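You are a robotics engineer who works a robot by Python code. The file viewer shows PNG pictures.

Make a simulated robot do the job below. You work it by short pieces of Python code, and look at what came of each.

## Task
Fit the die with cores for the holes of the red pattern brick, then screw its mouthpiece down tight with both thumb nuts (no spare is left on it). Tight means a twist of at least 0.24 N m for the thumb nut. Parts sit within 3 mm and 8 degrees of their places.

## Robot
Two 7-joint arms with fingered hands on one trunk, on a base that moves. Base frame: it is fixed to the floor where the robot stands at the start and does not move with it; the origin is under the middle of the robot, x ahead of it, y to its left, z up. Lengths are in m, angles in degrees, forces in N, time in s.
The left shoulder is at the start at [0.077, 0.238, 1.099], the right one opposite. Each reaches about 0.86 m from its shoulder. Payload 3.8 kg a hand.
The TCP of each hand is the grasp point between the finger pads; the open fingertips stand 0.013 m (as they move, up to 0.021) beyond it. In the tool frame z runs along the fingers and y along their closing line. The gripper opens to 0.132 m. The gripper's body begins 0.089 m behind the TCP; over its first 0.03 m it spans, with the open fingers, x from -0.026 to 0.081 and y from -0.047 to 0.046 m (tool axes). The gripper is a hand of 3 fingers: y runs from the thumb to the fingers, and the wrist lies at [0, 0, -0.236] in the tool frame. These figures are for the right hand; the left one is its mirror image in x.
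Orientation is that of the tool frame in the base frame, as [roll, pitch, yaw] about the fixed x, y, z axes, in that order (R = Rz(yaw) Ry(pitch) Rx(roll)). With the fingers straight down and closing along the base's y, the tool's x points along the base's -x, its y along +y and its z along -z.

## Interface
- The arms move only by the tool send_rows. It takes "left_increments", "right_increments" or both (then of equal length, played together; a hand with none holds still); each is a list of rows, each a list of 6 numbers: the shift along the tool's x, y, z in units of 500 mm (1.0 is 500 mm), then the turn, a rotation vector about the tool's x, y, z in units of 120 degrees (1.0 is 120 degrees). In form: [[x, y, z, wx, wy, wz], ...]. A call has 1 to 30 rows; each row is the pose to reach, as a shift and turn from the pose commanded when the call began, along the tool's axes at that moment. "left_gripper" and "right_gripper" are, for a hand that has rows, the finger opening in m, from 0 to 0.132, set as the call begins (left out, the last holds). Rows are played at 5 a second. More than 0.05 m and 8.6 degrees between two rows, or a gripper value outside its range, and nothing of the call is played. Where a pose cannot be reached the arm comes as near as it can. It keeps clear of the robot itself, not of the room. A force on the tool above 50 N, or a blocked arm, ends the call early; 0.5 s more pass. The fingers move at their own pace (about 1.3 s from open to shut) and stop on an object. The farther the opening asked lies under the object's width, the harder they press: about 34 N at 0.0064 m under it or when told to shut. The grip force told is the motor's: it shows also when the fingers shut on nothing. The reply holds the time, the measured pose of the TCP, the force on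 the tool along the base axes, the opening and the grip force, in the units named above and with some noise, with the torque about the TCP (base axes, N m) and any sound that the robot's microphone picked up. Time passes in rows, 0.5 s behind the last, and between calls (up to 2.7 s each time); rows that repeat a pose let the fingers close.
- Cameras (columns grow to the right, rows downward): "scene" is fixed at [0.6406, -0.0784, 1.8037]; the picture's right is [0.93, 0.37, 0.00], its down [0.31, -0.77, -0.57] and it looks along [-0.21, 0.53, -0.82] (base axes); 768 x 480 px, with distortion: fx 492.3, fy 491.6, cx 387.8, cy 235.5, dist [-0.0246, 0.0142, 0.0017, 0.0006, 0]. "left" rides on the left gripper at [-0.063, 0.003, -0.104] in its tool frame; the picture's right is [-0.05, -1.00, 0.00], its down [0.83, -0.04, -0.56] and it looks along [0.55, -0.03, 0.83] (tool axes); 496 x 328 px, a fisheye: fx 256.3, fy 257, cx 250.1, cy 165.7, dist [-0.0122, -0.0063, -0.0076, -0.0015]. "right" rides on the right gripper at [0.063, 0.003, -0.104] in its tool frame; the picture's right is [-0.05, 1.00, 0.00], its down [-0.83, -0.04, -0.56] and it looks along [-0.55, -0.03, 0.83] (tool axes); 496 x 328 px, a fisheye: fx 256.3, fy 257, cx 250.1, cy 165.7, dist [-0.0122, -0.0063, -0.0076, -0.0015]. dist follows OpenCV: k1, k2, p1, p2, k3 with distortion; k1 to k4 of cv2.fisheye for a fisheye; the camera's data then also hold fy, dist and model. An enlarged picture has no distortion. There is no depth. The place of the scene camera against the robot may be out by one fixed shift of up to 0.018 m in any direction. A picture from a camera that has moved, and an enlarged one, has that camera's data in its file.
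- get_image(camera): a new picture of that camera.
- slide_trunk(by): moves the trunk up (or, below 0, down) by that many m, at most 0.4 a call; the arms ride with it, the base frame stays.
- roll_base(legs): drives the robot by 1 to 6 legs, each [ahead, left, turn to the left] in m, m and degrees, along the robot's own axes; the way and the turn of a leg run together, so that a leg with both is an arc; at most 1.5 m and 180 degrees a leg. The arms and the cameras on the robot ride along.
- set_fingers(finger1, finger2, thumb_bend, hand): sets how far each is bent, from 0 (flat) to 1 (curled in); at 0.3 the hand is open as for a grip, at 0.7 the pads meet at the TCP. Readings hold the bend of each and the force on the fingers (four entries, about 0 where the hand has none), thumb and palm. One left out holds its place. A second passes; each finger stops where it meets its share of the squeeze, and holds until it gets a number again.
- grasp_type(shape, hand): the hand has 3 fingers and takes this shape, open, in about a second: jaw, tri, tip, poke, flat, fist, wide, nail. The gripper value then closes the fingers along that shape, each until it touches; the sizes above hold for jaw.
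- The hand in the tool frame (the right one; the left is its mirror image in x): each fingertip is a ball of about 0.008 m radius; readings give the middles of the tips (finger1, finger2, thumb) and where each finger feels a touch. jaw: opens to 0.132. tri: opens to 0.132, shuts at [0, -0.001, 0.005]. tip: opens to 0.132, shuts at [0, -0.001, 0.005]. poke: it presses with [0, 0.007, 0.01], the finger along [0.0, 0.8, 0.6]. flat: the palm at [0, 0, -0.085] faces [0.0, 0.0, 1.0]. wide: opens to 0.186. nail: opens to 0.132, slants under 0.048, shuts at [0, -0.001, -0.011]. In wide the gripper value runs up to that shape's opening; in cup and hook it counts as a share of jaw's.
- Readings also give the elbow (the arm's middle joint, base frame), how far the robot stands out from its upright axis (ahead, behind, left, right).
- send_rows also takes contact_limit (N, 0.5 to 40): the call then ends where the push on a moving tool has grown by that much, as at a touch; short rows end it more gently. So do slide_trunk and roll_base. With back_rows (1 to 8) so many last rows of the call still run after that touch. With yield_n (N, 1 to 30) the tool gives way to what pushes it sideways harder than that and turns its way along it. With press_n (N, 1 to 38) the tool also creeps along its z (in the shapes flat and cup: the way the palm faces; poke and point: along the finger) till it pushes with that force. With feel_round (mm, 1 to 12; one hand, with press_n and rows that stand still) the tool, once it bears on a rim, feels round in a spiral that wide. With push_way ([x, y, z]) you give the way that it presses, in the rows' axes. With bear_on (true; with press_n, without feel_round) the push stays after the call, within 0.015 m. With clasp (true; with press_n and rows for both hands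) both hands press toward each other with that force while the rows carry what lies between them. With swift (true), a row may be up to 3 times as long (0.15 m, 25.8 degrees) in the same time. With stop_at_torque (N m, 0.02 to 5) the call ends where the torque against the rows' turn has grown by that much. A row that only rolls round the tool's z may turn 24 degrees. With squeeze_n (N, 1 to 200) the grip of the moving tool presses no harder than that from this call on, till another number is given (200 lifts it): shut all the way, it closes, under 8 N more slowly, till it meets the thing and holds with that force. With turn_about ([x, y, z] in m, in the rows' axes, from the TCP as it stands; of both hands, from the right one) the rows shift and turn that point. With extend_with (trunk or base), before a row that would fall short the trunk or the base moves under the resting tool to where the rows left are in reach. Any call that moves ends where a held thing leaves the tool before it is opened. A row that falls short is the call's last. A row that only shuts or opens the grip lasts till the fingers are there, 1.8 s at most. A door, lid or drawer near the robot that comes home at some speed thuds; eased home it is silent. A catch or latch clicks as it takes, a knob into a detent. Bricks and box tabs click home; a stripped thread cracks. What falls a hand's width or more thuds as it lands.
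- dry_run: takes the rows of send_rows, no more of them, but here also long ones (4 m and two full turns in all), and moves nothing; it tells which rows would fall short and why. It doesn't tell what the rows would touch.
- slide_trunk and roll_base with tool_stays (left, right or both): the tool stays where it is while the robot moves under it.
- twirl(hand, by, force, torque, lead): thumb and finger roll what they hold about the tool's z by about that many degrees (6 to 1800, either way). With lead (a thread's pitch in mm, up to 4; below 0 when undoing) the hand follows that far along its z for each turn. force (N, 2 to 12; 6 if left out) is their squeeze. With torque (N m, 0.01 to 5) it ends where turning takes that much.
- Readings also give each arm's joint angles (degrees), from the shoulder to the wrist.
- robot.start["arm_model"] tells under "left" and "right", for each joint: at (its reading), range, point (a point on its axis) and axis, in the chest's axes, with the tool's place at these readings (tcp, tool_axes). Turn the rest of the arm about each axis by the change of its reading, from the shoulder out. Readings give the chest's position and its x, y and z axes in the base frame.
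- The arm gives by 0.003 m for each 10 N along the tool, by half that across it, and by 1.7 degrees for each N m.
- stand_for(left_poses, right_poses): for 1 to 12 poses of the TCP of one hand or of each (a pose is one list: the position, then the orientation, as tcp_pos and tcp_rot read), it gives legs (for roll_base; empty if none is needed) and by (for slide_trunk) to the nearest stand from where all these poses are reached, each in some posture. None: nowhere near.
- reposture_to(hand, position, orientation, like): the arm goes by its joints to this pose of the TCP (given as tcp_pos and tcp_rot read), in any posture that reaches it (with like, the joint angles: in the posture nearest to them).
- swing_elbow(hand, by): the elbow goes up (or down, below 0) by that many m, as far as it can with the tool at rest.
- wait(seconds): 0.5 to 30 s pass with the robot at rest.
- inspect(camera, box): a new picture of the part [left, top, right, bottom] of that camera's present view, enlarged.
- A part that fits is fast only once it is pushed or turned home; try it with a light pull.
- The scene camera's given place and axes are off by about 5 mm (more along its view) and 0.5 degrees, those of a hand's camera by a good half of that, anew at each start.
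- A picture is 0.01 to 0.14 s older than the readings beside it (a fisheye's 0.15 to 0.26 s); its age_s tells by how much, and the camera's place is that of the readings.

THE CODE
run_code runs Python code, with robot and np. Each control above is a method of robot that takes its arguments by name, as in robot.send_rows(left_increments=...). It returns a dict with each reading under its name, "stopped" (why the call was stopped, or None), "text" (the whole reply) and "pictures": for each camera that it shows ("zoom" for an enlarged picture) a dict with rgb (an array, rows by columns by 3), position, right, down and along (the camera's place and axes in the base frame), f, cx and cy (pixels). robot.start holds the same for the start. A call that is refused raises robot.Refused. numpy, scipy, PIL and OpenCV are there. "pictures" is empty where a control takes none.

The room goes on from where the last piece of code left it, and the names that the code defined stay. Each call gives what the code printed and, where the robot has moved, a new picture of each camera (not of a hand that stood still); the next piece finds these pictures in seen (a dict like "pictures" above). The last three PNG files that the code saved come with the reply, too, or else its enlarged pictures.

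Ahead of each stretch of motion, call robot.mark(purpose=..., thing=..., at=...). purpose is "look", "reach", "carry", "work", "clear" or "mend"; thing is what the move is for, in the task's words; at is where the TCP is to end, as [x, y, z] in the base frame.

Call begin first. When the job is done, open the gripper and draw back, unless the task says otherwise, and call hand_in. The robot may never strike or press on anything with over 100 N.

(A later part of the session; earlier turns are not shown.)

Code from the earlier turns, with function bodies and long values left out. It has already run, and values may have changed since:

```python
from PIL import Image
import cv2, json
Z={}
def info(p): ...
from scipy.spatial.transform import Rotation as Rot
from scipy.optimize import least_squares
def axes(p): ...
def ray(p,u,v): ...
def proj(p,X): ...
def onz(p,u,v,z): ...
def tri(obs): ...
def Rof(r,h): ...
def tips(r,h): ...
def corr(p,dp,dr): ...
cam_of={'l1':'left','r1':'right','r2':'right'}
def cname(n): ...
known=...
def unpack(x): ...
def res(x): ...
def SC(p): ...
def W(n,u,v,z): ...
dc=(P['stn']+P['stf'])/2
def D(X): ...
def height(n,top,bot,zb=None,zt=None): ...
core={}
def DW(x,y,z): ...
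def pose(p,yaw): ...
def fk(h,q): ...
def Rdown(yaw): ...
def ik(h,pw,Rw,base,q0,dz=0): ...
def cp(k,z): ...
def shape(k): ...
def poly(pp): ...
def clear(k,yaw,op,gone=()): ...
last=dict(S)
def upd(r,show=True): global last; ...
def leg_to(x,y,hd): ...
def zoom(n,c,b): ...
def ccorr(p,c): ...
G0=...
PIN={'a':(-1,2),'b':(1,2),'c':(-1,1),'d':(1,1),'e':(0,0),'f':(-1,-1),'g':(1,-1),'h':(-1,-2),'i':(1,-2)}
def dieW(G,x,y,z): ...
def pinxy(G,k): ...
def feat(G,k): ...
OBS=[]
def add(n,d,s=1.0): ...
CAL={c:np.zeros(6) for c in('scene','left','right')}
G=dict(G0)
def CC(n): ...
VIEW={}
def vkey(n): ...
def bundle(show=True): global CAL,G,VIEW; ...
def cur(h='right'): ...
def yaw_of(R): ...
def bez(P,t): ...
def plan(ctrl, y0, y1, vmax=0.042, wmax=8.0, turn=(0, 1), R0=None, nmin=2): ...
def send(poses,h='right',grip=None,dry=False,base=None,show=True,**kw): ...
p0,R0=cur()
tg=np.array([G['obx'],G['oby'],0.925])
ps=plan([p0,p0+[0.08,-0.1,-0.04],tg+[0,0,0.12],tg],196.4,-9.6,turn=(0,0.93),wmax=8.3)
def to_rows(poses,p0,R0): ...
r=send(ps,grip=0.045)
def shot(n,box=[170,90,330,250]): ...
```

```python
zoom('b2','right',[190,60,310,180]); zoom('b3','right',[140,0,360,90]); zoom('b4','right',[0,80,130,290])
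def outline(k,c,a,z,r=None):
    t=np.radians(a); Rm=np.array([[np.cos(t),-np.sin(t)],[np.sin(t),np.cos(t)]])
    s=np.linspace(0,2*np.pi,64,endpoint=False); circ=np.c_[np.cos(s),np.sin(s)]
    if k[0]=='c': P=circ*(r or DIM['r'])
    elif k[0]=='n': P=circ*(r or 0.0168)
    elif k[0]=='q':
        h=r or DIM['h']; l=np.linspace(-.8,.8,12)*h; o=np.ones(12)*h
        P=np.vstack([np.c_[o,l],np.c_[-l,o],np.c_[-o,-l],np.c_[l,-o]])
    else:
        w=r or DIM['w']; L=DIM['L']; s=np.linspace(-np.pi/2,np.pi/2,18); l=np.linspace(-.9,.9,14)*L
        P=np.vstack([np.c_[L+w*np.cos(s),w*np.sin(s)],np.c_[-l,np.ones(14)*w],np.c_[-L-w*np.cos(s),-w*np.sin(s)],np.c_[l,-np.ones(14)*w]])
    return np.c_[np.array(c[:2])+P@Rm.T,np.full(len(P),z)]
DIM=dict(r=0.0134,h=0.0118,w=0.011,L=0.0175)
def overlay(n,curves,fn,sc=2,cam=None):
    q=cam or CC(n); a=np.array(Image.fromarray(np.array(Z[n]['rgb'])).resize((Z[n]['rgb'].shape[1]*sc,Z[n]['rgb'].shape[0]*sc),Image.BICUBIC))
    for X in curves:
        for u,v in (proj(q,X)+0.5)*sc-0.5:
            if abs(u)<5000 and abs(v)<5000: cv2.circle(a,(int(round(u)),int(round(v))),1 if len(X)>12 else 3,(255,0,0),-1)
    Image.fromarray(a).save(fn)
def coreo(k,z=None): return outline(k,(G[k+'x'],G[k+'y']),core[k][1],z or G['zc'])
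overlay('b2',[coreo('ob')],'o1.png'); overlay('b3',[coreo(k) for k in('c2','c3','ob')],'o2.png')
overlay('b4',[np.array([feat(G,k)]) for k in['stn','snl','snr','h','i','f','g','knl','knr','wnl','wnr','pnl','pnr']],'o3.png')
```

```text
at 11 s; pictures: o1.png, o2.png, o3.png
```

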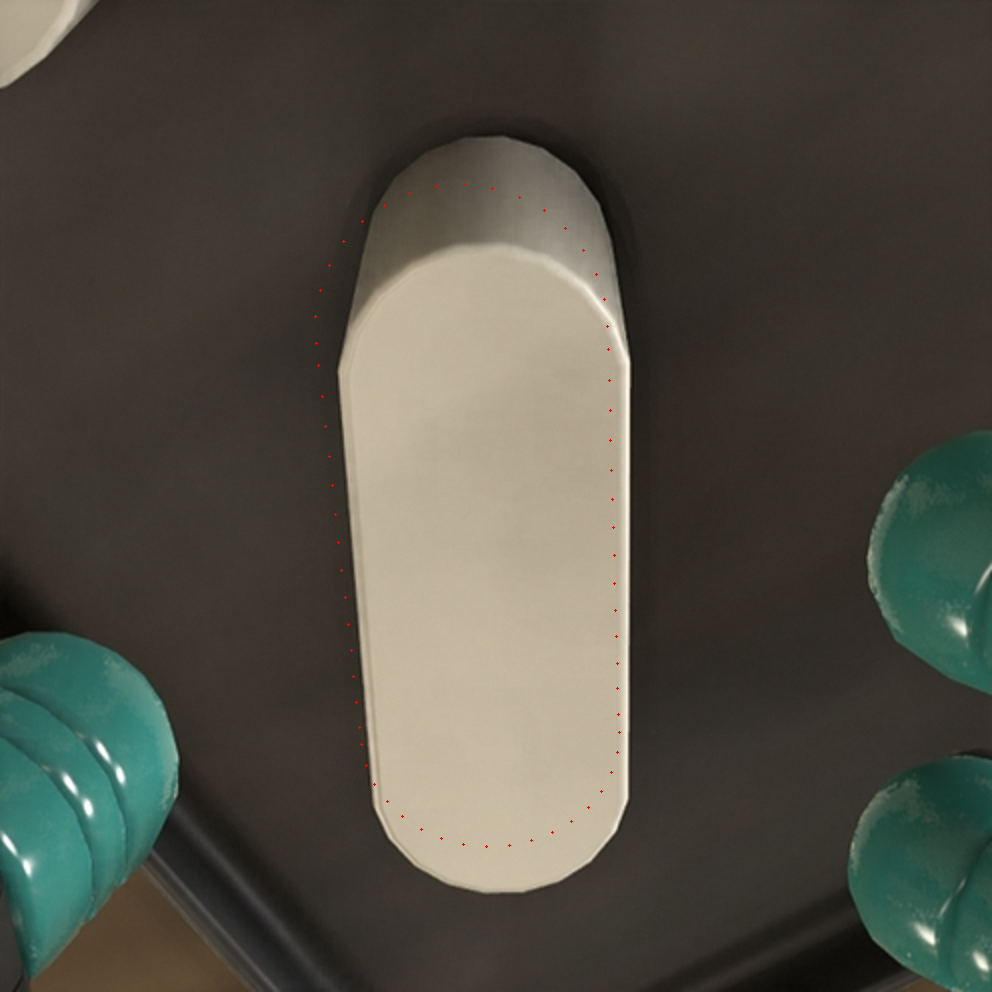

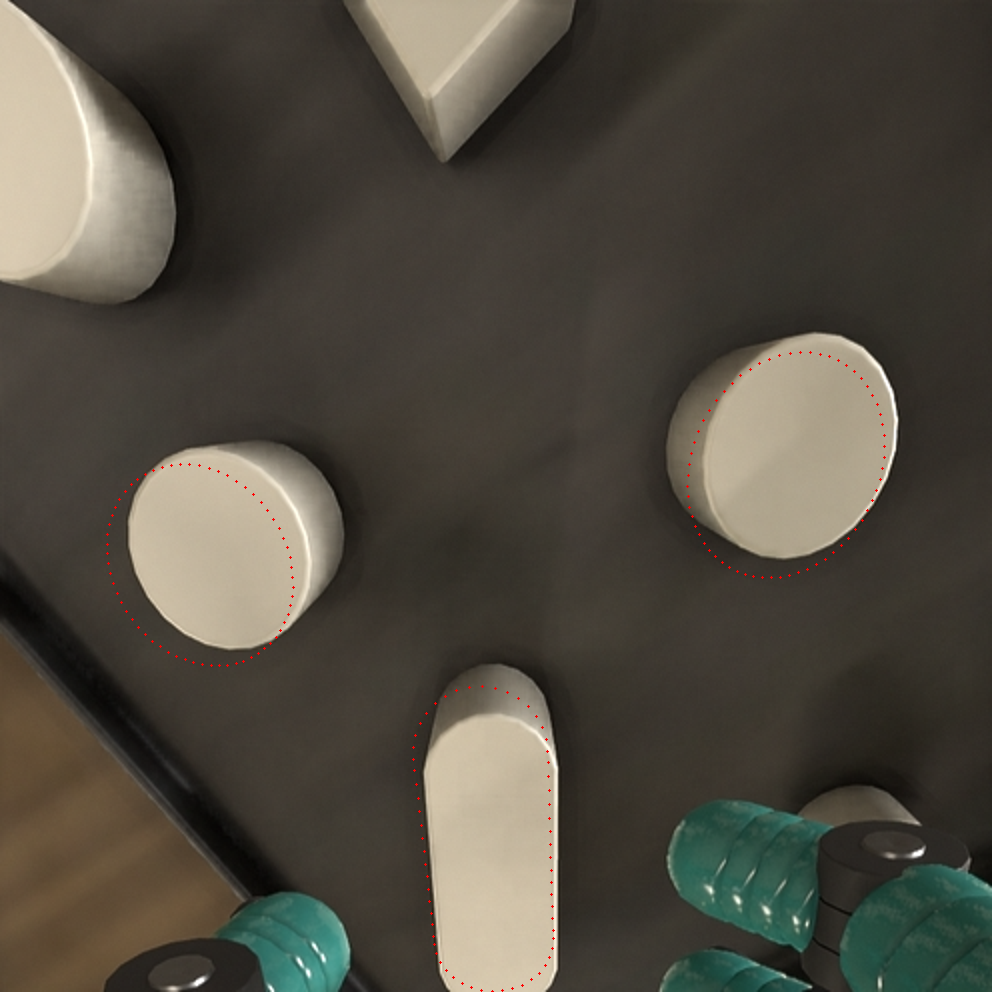

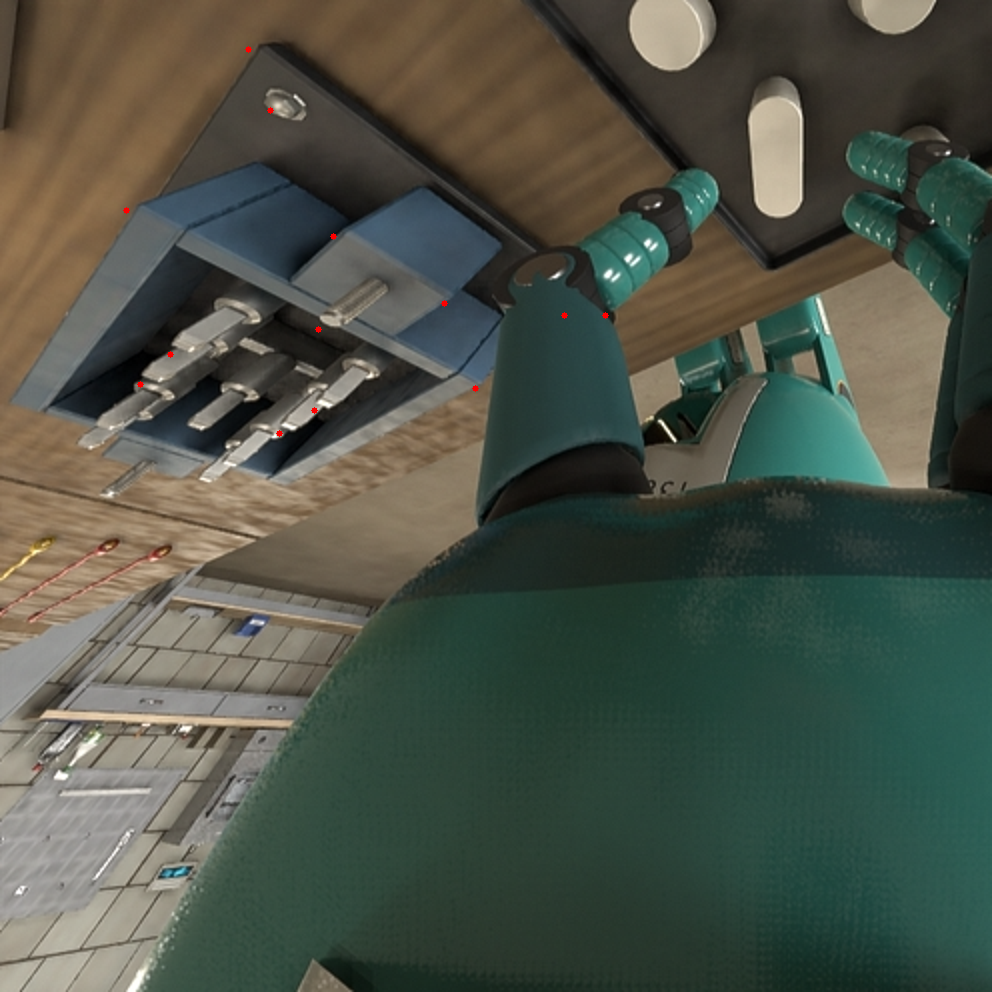

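```python
for z in(0.883,0.887):
    print(z)
    q=CC('b2'); A_=onz(q,490/2,243/2,z); B_=onz(q,503/2,892/2,z); print(' ob ends',A_,B_,(A_+B_)/2,np.linalg.norm(A_-B_),'w',np.linalg.norm(onz(q,352/2,560/2,z)-onz(q,629/2,560/2,z)))
    q=CC('b3'); print(' ob end',onz(q,492/2,714/2,z),' c3',onz(q,220/2,548/2,z),' c2',onz(q,801/2,446/2,z))
print({k:v for k,v in info(Z['b2']).items() if k!='state'}); print({k:v for k,v in info(Z['b3']).items() if k!='state'})
overlay('t1',[coreo(k) for k in('c1','c2','c3','ob')],'o1.png'); overlay('a3',[coreo(k) for k in('c1','c2','c5','ob','q4','q3')],'o2.png')
```

```text
0.883
 ob ends [0.4264 0.2841 0.883 ] [0.3684 0.2964 0.883 ] [0.3974 0.2902 0.883 ] 0.0592953808379617 w 0.022950574754277992
 ob end [0.4263 0.2843 0.883 ]  c3 [0.4592 0.3183 0.883 ]  c2 [0.4529 0.2335 0.883 ]
0.887
 ob ends [0.4275 0.2838 0.887 ] [0.3711 0.2958 0.887 ] [0.3993 0.2898 0.887 ] 0.05770120971741013 w 0.022333542820992754
 ob end [0.4274 0.2841 0.887 ]  c3 [0.4594 0.3171 0.887 ]  c2 [0.4533 0.2346 0.887 ]
{'position': array([0.4664, 0.2746, 1.0288]), 'right': array([-0.2208, -0.9753, -0.0025]), 'down': array([-0.8106,  0.1821,  0.5566]), 'along': array([-0.5424,  0.1249, -0.8308]), 'f': 975.3, 'cx': 248.0, 'cy': 438.0, 'age_s': 0.235, 'rgb': (496, 496, 3)}
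{'position': array([0.4664, 0.2746, 1.0288]), 'right': array([-0.2208, -0.9753, -0.0025]), 'down': array([-0.8106,  0.1821,  0.5566]), 'along': array([-0.5424,  0.1249, -0.8308]), 'f': 449.0, 'cx': 248.0, 'cy': 502.2, 'age_s': 0.235, 'rgb': (496, 496, 3)}
at 11 s; pictures: o1.png, o2.png
```

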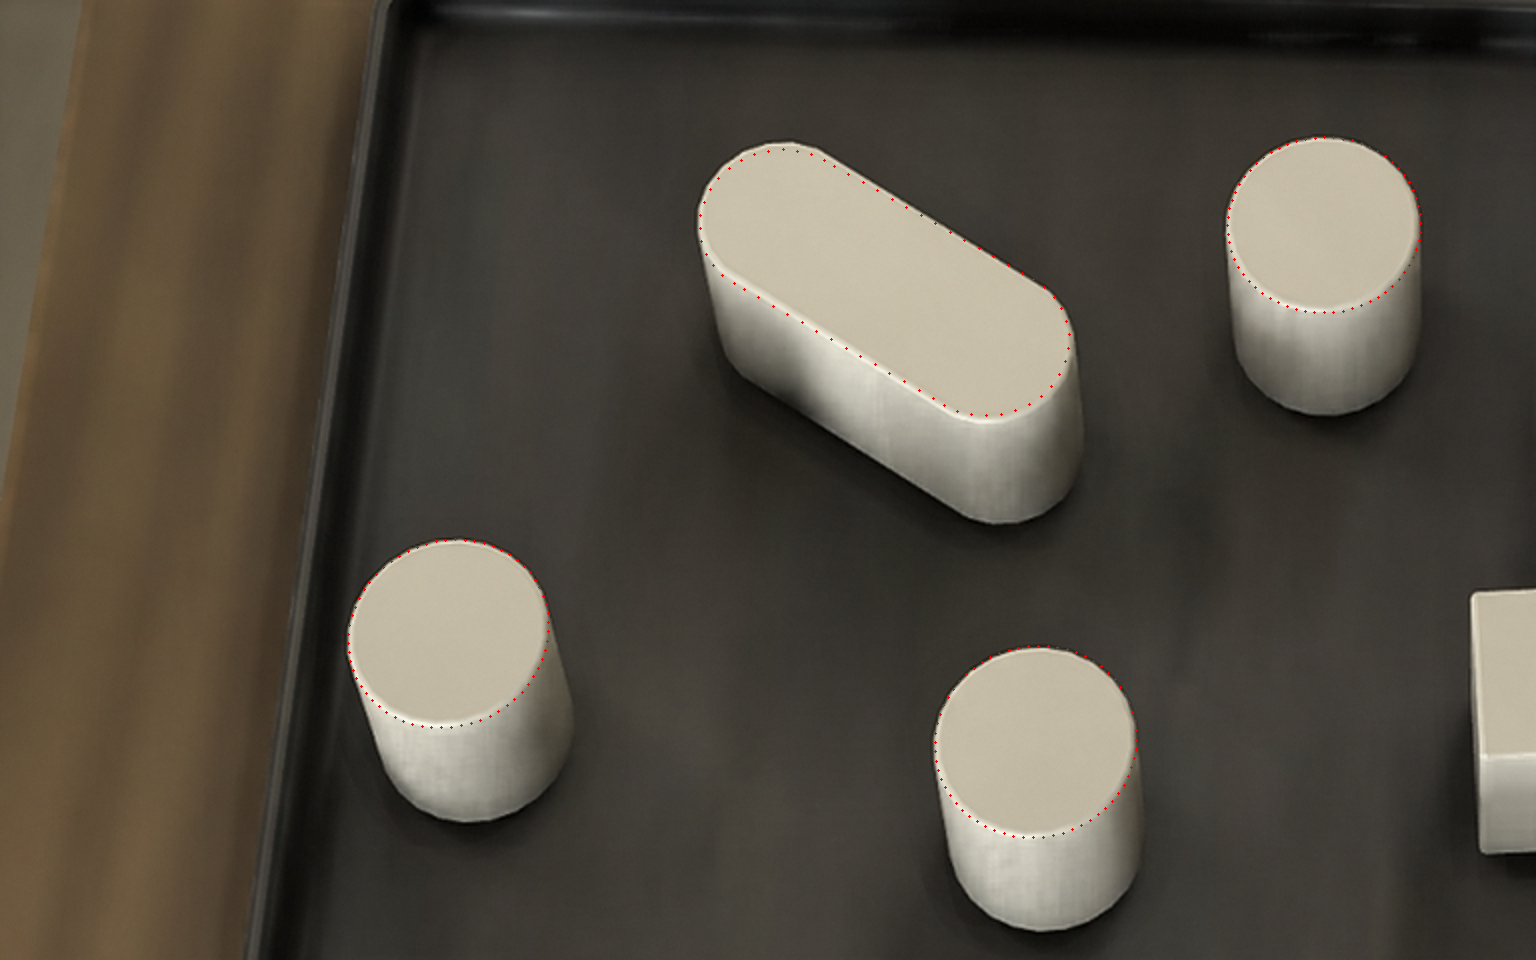

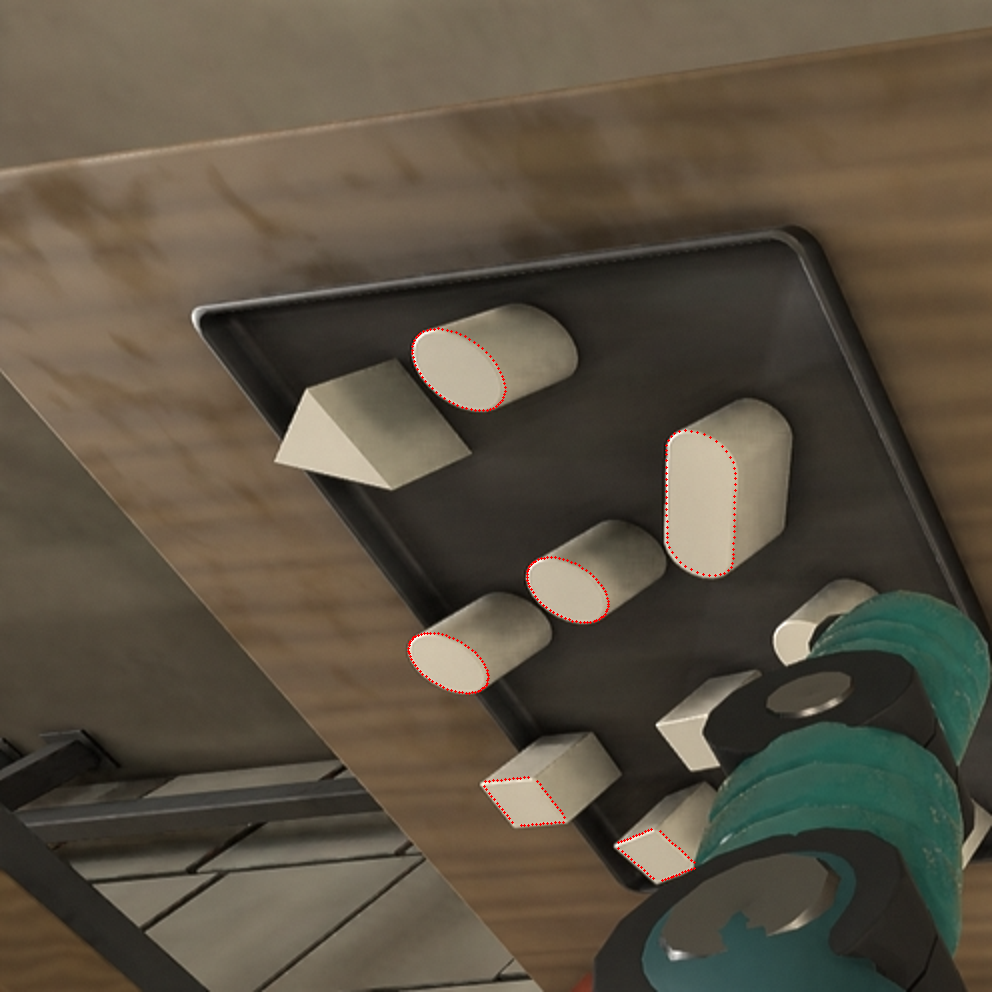

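```python
zoom('t1b','scene',[300,295,375,360])
overlay('t1b',[coreo(k) for k in('c1','c2','c3','ob')],'o1.png')
r_=robot.get_image(camera='right'); Z['bf']=r_['pictures']['right']; cam_of['bf']='right'; Z['bf']['state']=last
print({k:v for k,v in info(Z['bf']).items() if k!='state'})
overlay('bf',[coreo(k) for k in('c1','c2','c3','ob','c4','q1')]+[tips(last,'right')],'o2.png',sc=3)
```

```text
{'position': array([0.4664, 0.2746, 1.0288]), 'right': array([-0.2208, -0.9753, -0.0025]), 'down': array([-0.8106,  0.1821,  0.5566]), 'along': array([-0.5424,  0.1249, -0.8308]), 'f': 256.3, 'cx': 250.1, 'cy': 165.7, 'fy': 257.0, 'dist': array([-0.0122, -0.0063, -0.0076, -0.0015]), 'model': 'fisheye', 'age_s': 0.235, 'rgb': (328, 496, 3)}
at 11 s; pictures: o1.png, o2.png
```

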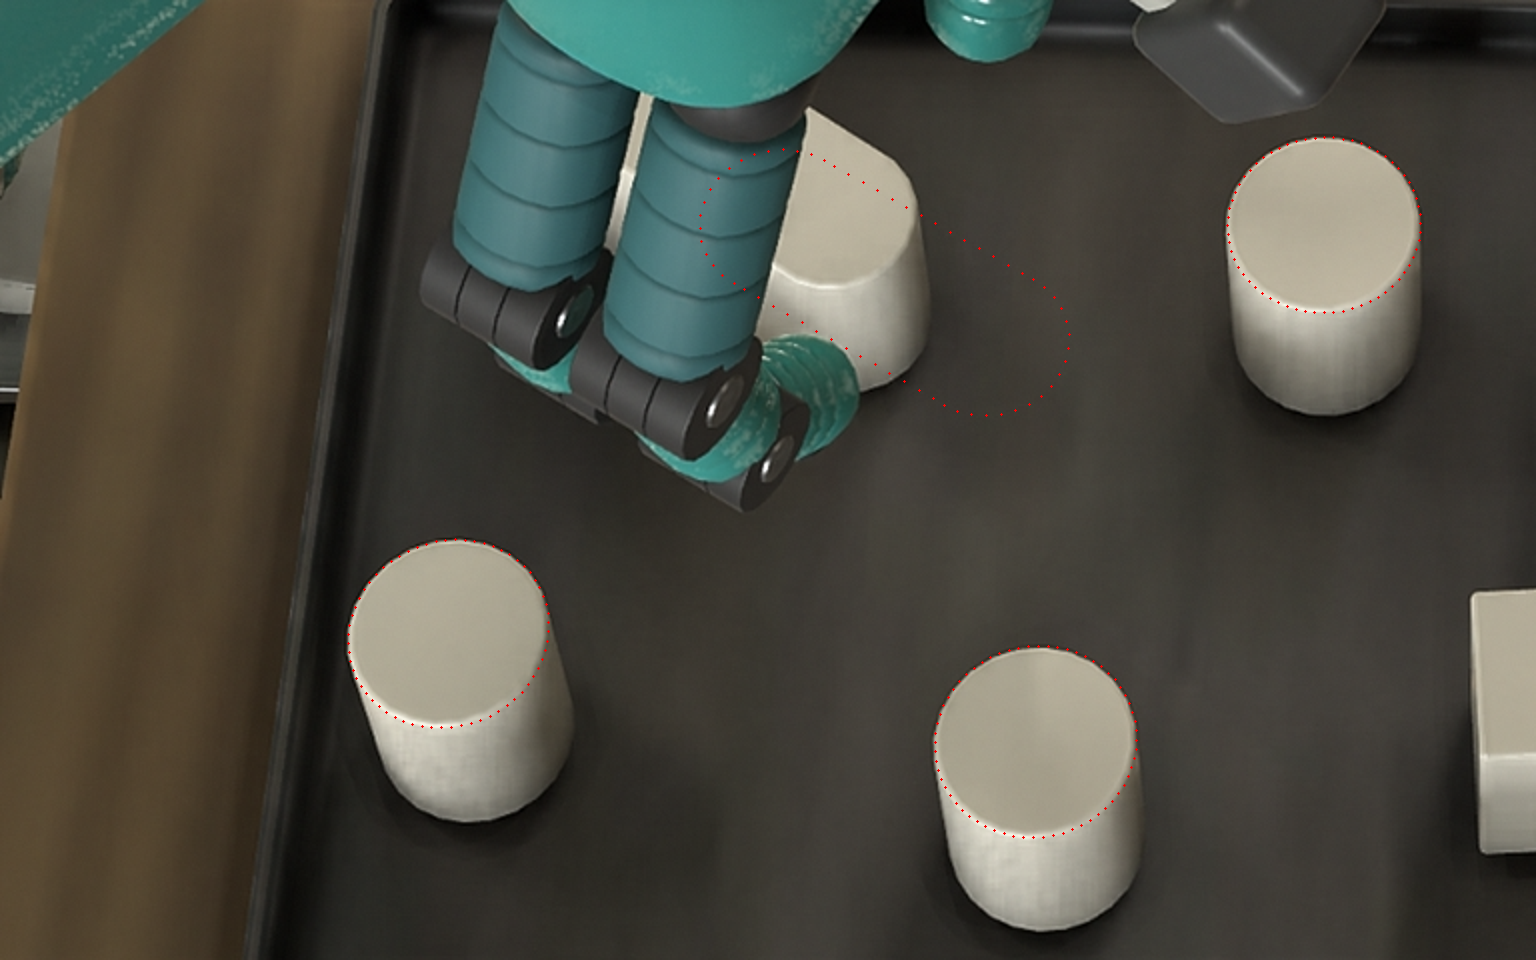

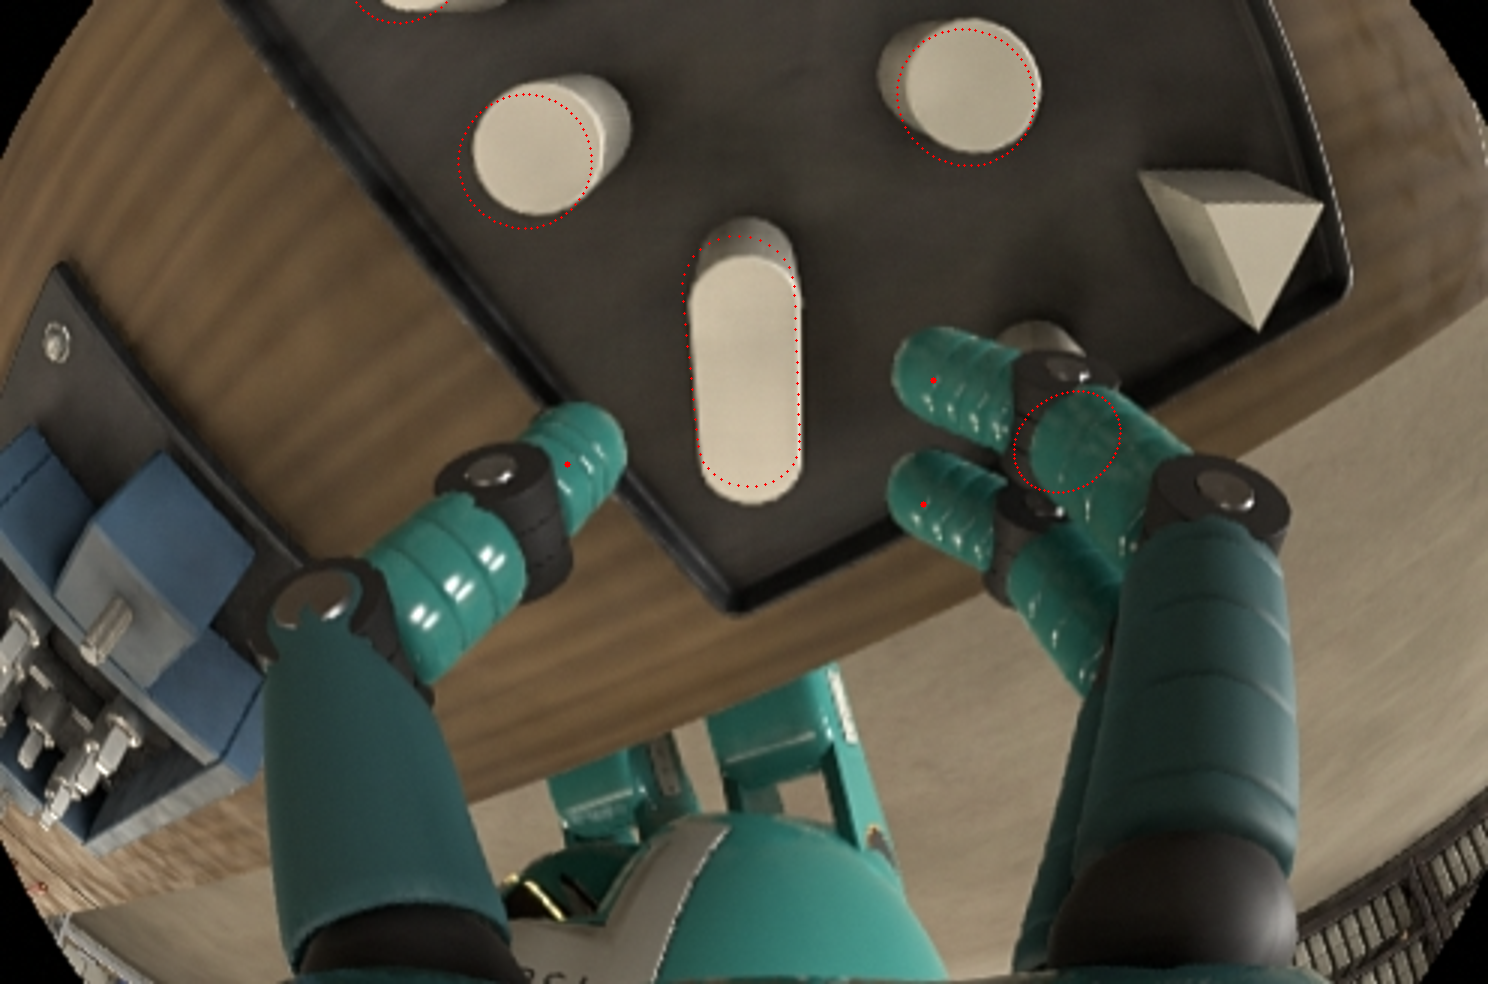

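```python
r=upd(robot.wait(seconds=0.5))
zoom('t1c','scene',[300,295,375,360])
overlay('t1c',[coreo(k) for k in('c1','c2','c3','ob')],'o1.png',sc=1)
r_=robot.get_image(camera='right'); Z['bf']=r_['pictures']['right']; cam_of['bf']='right'; Z['bf']['state']=last
overlay('bf',[coreo(k) for k in('c1','c2','c3','ob','c4','q1')]+[tips(last,'right')],'o2.png',sc=3)
print(r['text'])
```

```text
t 11.4 stop: None | tcp [0.4039, 0.2883, 0.9251] [-179.9, 0.0, -9.7] F [0.4, 0.9, -0.3] T [0.0, -0.02, 0.03] w 0.0446 g 0.1
clock: 11.4
left_tcp_pos: [0.086, 0.8872, 1.1819]
left_tcp_rot: [-179.9, 0.0, -163.7]
left_wrist_force: [-0.1, -0.2, -0.7]
left_mean force: [-0.2, -0.45, 0.32]
left_ft_torque: [0.0, 0.01, 0.0]
left_width: 0.132
left_grasp_force: 0.0
left_shape: jaw
left_bend: [0.3, 0.3, 0.3]
left_finger forces: [0.0, 0.0, 0.0, 0.0, 0.0, 0.1]
left_fingertips: [[-0.0126, 0.0742, 0.005], [0.0115, 0.0745, 0.0043], [-0.0005, -0.0745, 0.0044]]
left_joint angles: [79.8, 130.3, -12.2, 115.8, -37.7, 114.7, -52.8]
left_elbow: [-0.1652, 0.9647, 1.2732]
right_tcp_pos: [0.4039, 0.2883, 0.9251]
right_tcp_rot: [-179.9, 0.0, -9.7]
right_wrist_force: [0.4, 0.9, -0.3]
right_mean force: [-0.16, 0.01, -0.03]
right_ft_torque: [0.0, -0.02, 0.03]
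right_width: 0.0446
right_grasp_force: 0.1
right_shape: jaw
right_bend: [0.57, 0.57, 0.57]
right_finger forces: [0.0, 0.0, 0.1, 0.0, 0.1, 0.1]
right_fingertips: [[0.0117, 0.0301, 0.0054], [-0.0122, 0.0297, 0.0047], [0.0002, -0.0317, 0.0034]]
right_joint angles: [114.0, 99.3, -85.4, 130.9, -76.8, 81.2, -8.7]
right_elbow: [0.2859, 0.0171, 1.2019]
trunk travel left (down, up): [-0.4, 0.082]
robot x, y, heading: [-0.045, 0.4651, 16.5]
stands out: [0.462, 0.28, 0.588, 0.601]
chest position: [-0.0146, 0.478, 1.1039]
chest axes: [[0.8805, 0.2573, -0.3981], [-0.2805, 0.9599, 0.0], [0.3821, 0.1117, 0.9173]]
at 11 s; pictures: scene, o1.png, o2.png
```

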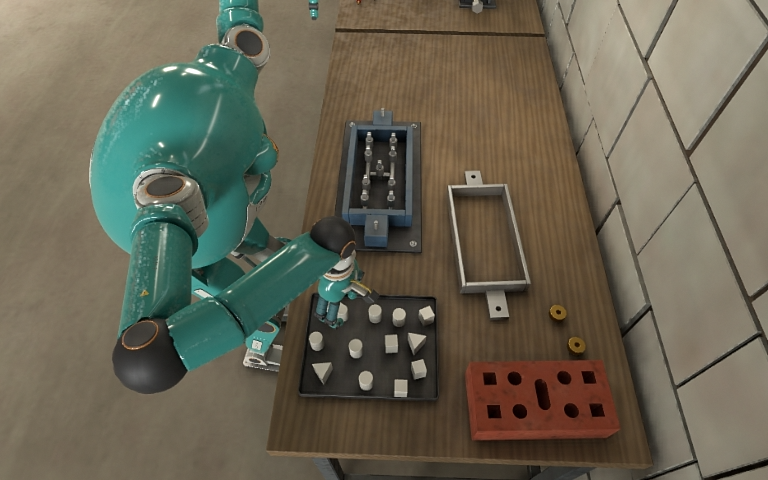

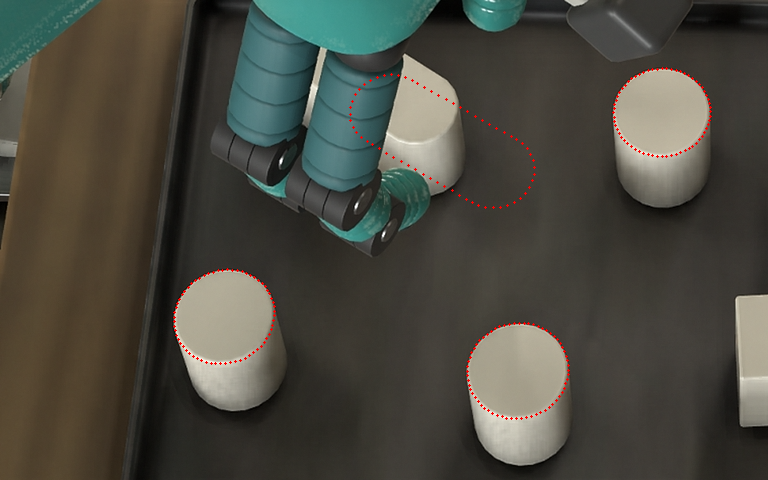

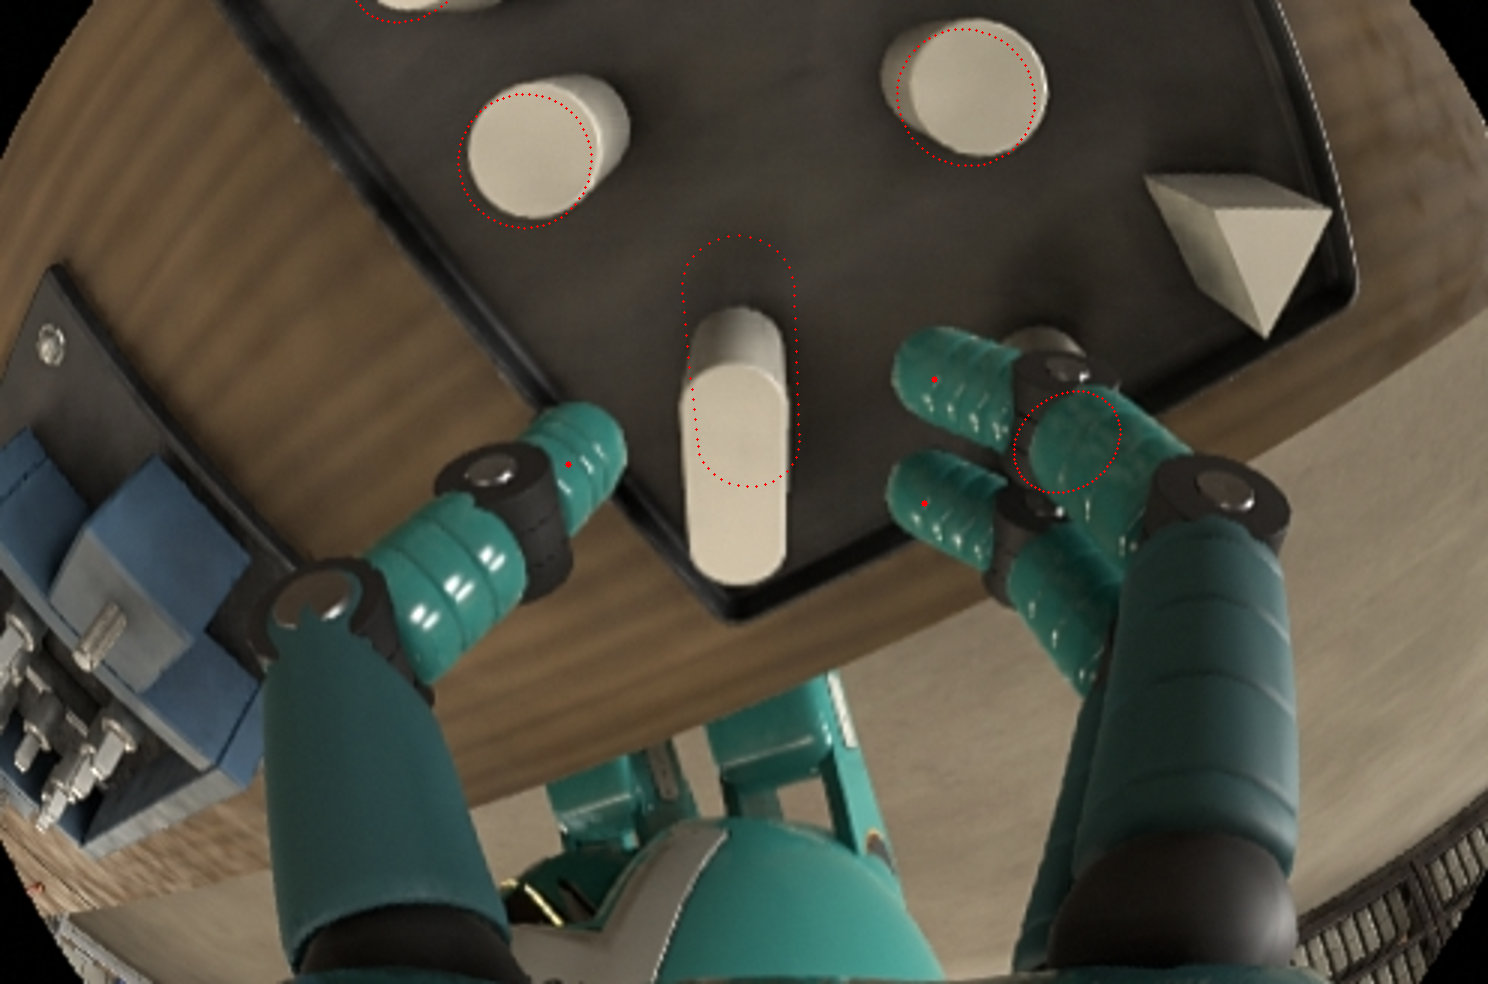

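```python
from scipy.ndimage import map_coordinates, gaussian_filter
def edgefit(n,k,c,a,z,cam=None,rng=(4.0,1.5,0.8),fitz=False,fitr=False,r=None,save=None):
    # fit the top face's outline to picture edges; rng: search ranges in mm
    q=cam or CC(n); im=np.array(Z[n]['rgb']).astype(float)
    g=gaussian_filter(im,(1,1,0)); H,Wd=g.shape[:2]
    teal=(g[...,1]>g[...,0]*1.15)&(g[...,1]>45)
    teal=cv2.dilate(teal.astype(np.uint8),np.ones((7,7)))
    x=np.array([c[0],c[1],a,z,r or {'c':DIM['r'],'q':DIM['h'],'o':DIM['w'],'n':0.0168}[k[0]]],float)
    free=[0,1]+([2] if k[0] in 'qo' else [])+([3] if fitz else [])+([4] if fitr else [])
    sc=np.array([1e-3,1e-3,1,1e-3,1e-3])
    for R_ in rng:
        X=outline(k,x[:2],x[2],x[3],x[4]); X2=outline(k,x[:2],x[2],x[3],x[4]+0.001)
        if k[0]=='q':
            t=np.radians(x[2])+np.repeat(np.arange(4),12)*np.pi/2; X2=X+0.001*np.c_[np.cos(t),np.sin(t),0*t]
        u=proj(q,X); nv=proj(q,X2)-u; L=np.linalg.norm(nv,axis=1)
        s=np.arange(-R_,R_+1e-9,0.04)
        P=u[:,None]+nv[:,None]*s[None,:,None]
        pr=np.stack([map_coordinates(g[...,i],[P[...,1],P[...,0]],order=1,mode='nearest') for i in range(3)],-1).sum(-1)
        d=-np.gradient(pr,axis=1)
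        w_=np.exp(-0.5*(s/R_)**2); j=np.argmax(np.maximum(d,-0.4*d)*w_,1); st=np.abs(d[np.arange(len(j)),j])
        e=u+nv*s[j][:,None]
        ok=(e[:,0]>2)&(e[:,1]>2)&(e[:,0]<Wd-3)&(e[:,1]<H-3)
        ok&=teal[np.clip(e[:,1],0,H-1).astype(int),np.clip(e[:,0],0,Wd-1).astype(int)]==0
        ok&=st>0.05*np.percentile(st,90)
        nn=nv/L[:,None]
        def f(y):
            xx=x.copy(); xx[free]+=y*sc[free]
            return (((proj(q,outline(k,xx[:2],xx[2],xx[3],xx[4]))-e)*nn).sum(1)/L)[ok]
        so=least_squares(f,np.zeros(len(free)),loss='cauchy',f_scale=max(0.15,R_/5)); x[free]+=so.x*sc[free]
    if save: overlay(n,[outline(k,x[:2],x[2],x[3],x[4])],save,sc=1 if Wd>500 else 2,cam=q)
    return x,round(float(np.median(np.abs(so.fun))),2),int(ok.sum())
zoom('b2','right',[190,95,310,215]); zoom('b5','right',[140,10,220,90]); zoom('b6','right',[285,0,365,70]); zoom('b4','right',[0,95,100,290])
for k,n in(('c1','t1'),('c2','t1'),('c3','t2'),('c4','t2'),('c5','t3'),('q1','t2'),('q2','t2'),('q3','t3'),('q4','t3'),('ob','t1')):
    print(k,edgefit(n,k,(G[k+'x'],G[k+'y']),core[k][1],G['zc'],fitr=True,rng=(1.5,0.8)))
print(edgefit('b5','c3',(G['c3x'],G['c3y']),0,G['zc'],fitz=True,save='o1.png'))
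print(edgefit('b6','c2',(G['c2x'],G['c2y']),0,G['zc'],fitz=True))
print(edgefit('b2','ob',(0.376,0.299),-11,G['zc'],fitr=True,save='o2.png'))
overlay('b4',[np.array([feat(G,k)]) for k in['stn','snl','snr','h','i','f','g','knl','knr','wnl','wnr','pnl','pnr']],'o3.png')
```

```text
c1 (array([0.3714, 0.2217, 0.    , 0.8871, 0.0134]), 0.04, 64)
c2 (array([0.4507, 0.2367, 0.    , 0.8871, 0.0134]), 0.04, 64)
c3 (array([0.4572, 0.3208, 0.    , 0.8871, 0.0134]), 0.03, 64)
c4 (array([0.506 , 0.3313, 0.    , 0.8871, 0.0134]), 0.04, 64)
c5 (array([0.4948, 0.1848, 0.    , 0.8871, 0.0134]), 0.03, 64)
q1 (array([ 0.5124,  0.2721, 24.7666,  0.8871,  0.012 ]), 0.02, 48)
q2 (array([ 0.5576,  0.3552, 45.8292,  0.8871,  0.0119]), 0.03, 48)
q3 (array([ 0.5805,  0.2431, 35.9323,  0.8871,  0.0119]), 0.02, 48)
q4 (array([ 0.5616,  0.1954, 19.419 ,  0.8871,  0.0119]), 0.04, 48)
ob (array([  0.4044,   0.2903, -11.2956,   0.8871,   0.0115]), 0.1, 64)
(array([0.4585, 0.3182, 0.    , 0.887 , 0.0134]), 0.04, 64)
(array([0.4522, 0.2339, 0.    , 0.8868, 0.0134]), 0.03, 64)
(array([  0.3775,   0.2981, -12.2824,   0.8871,   0.0115]), 0.1, 64)
at 11 s; pictures: o1.png, o2.png, o3.png
```

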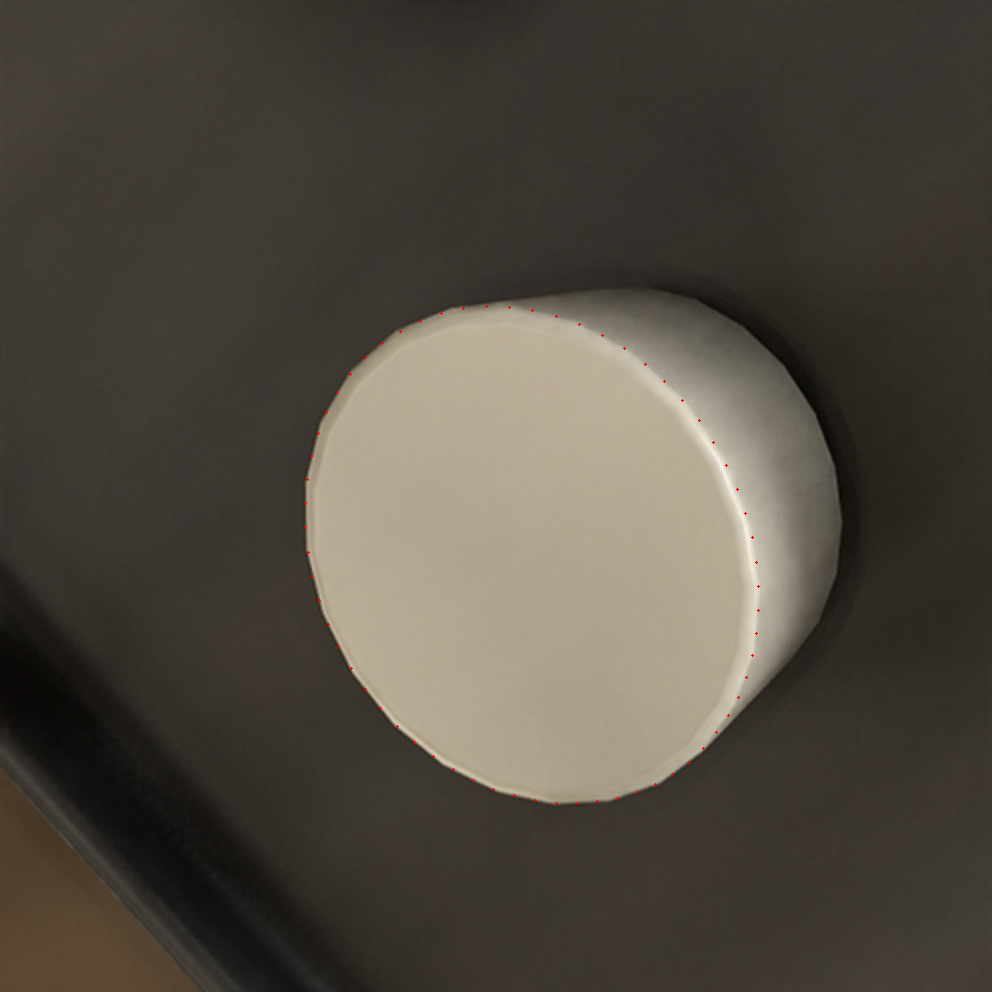

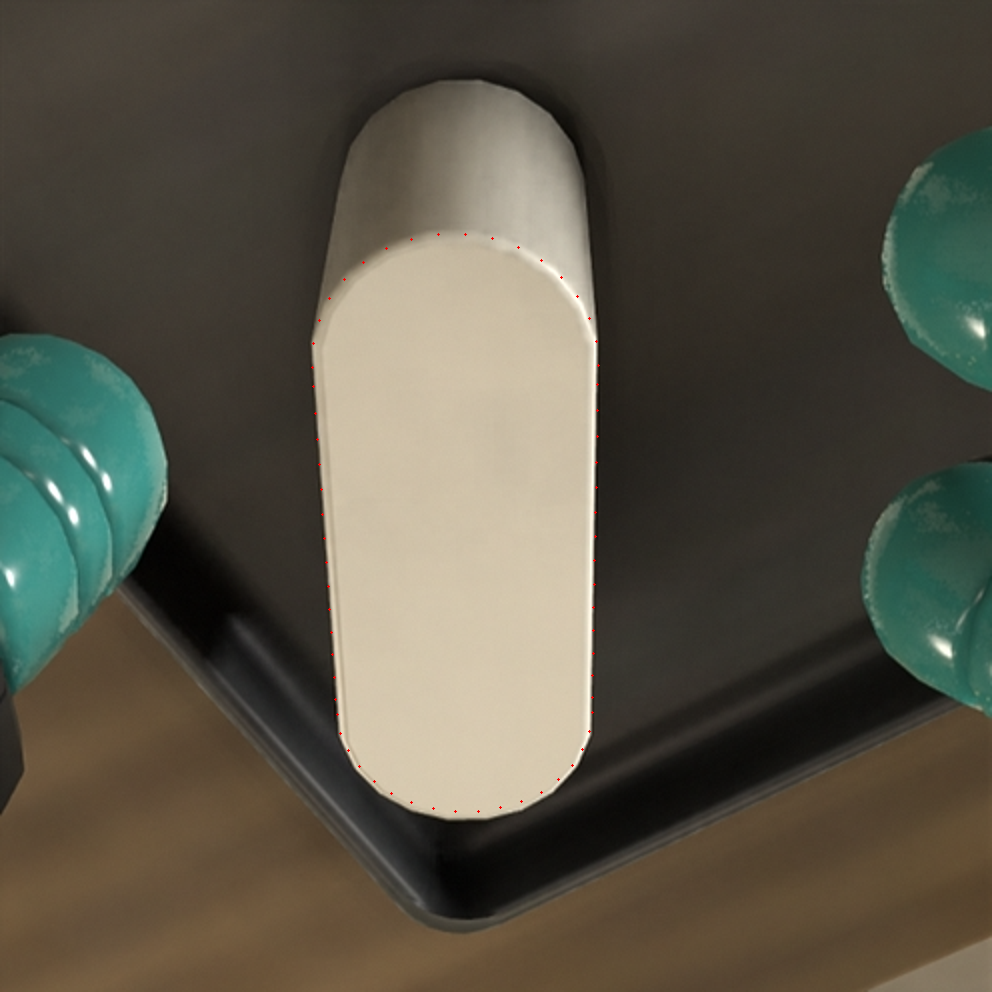

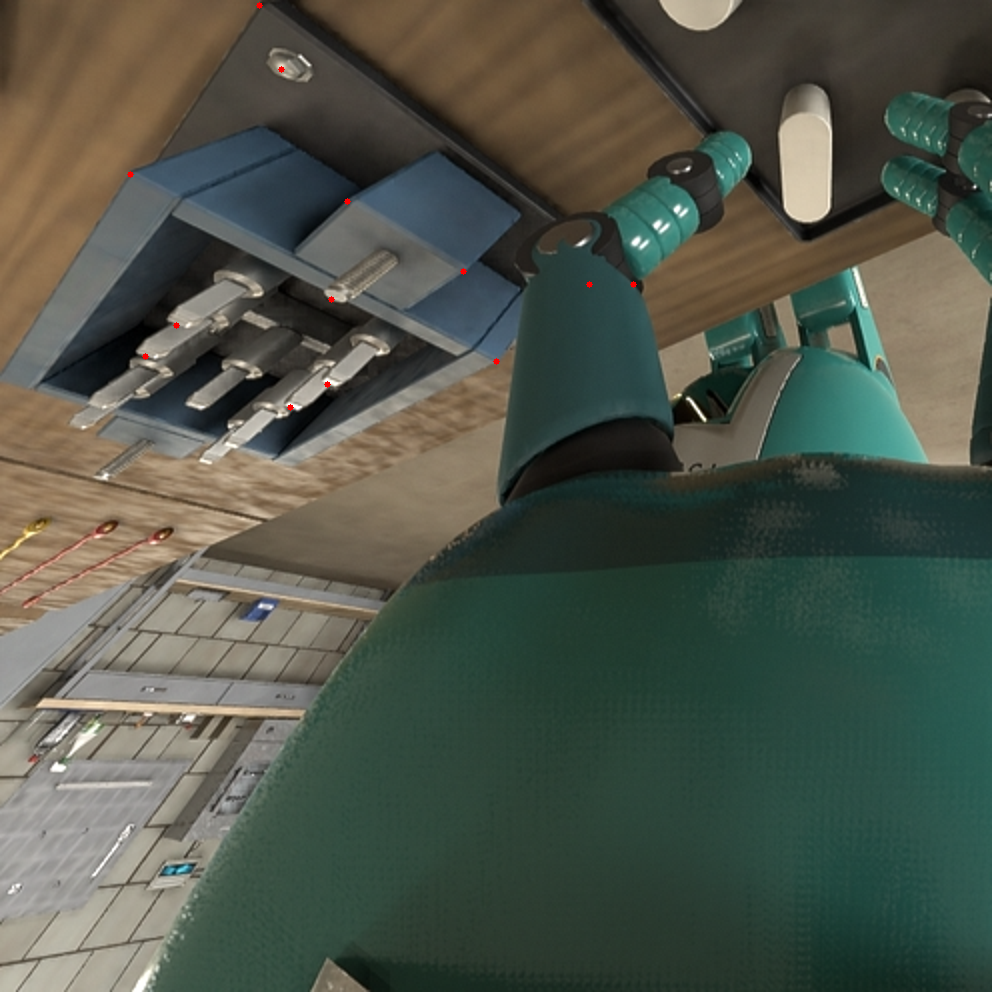

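```python
DIM.update(h=0.0119,w=0.0115,L=0.0178)
OBS[:]=[o for o in OBS if not(o[0] in('t1','t2','t3'))]
def addfit(n,k,s,**kw):
    x,m,c=edgefit(n,k,(G[k+'x'],G[k+'y']),core[k][1],G['zc'],**kw)
    u,v=proj(CC(n),[x[0],x[1],x[3]])[0]; OBS.append((n,k,u,v,s)); return x
core['ob']=(core['ob'][0],-11.3)
for k,n in(('c1','t1'),('c2','t1'),('c3','t2'),('c4','t2'),('c5','t3'),('q1','t2'),('q2','t2'),('q3','t3'),('q4','t3'),('ob','t1')):
    x=addfit(n,k,0.7,rng=(1.5,0.8)); core[k]=(core[k][0],x[2])
OBS[:]=[o for o in OBS if not(o[0]=='a3')]
for k in('c1','c2','c5','ob','q4'): addfit('a3',k,0.7,rng=(1.5,0.8))
addfit('b5','c3',1.5); addfit('b6','c2',1.5)
add('b4',dict(wnr=(66.5,87),knr=(174.5,100),knl=(233.5,135),snr=(144,34),stn=(168.5,147.5),pnr=(133,1.5)),1.5)
bundle()
xo,m,c=edgefit('b2','ob',(0.377,0.299),-12,G['zc']); print(xo,m,c)
print(edgefit('b5','c3',(G['c3x'],G['c3y']),0,G['zc'],fitz=True),edgefit('b6','c2',(G['c2x'],G['c2y']),0,G['zc'],fitz=True))
q=CC('b2'); p0,R0=cur()
print('cam in tool',R0.T@(q['position']-p0))
print('core height',least_squares(lambda z: proj(q,[xo[0]+0.0293*np.cos(np.radians(xo[2])),xo[1]+0.0293*np.sin(np.radians(xo[2])),z[0]])[0,1]-40,[0.85]).x)
```

```text
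cost 33.4
scene [ 3.2748  7.3355 -4.7047] [0.1132 0.0769 0.0196] sd [2.3 2.  2. ]
left [ 0.5476 -0.4878  0.6578] [ 0.0315 -0.0282  0.3197] sd [1.5 1.6 1.7]
right [-0.2385  1.8509 -3.4744] [ 0.0147 -0.2784  0.1976] sd [0.6 1.1 1.4]
{'cx': 0.3227, 'cy': 0.6753, 'ang': 19.8303, 'px': 0.0308, 'py1': 0.0479, 'py2': 0.0953, 'zt': 0.925, 'sy': 0.1851, 'zs': 0.928, 'wx': 0.0804, 'wy': 0.1467, 'zw': 0.9035, 'kx': 0.0852, 'ky': 0.1955, 'zk': 0.8627, 'plx': 0.104, 'ply': 0.2141, 'zp': 0.8581, 'bx': 0.0256, 'by': 0.2062, 'zc': 0.8882, 'q1x': 0.5133, 'q1y': 0.2708, 'q2x': 0.5584, 'q2y': 0.3539, 'q3x': 0.5814, 'q3y': 0.2418, 'q4x': 0.5625, 'q4y': 0.1942, 'c1x': 0.3723, 'c1y': 0.2204, 'c2x': 0.4517, 'c2y': 0.2354, 'c3x': 0.4581, 'c3y': 0.3195, 'c4x': 0.5069, 'c4y': 0.33, 'c5x': 0.4957, 'c5y': 0.1835, 'obx': 0.4051, 'oby': 0.2891}
sd {'cx': 0.67, 'cy': 0.67, 'zt': 1.67, 'zc': 1.76, 'obx': 0.49, 'oby': 0.49}
  out a1 knr [2.6803 0.757 ]
[  0.3768   0.2997 -12.4128   0.8882   0.0115] 0.08 64
(array([0.4581, 0.3195, 0.    , 0.888 , 0.0134]), 0.04, 64) (array([0.4516, 0.2353, 0.    , 0.8877, 0.0134]), 0.03, 64)
cam in tool [ 0.0642  0.0025 -0.1076]
core height [0.8545]
at 11 s; pictures: none, as the robot has not moved
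```

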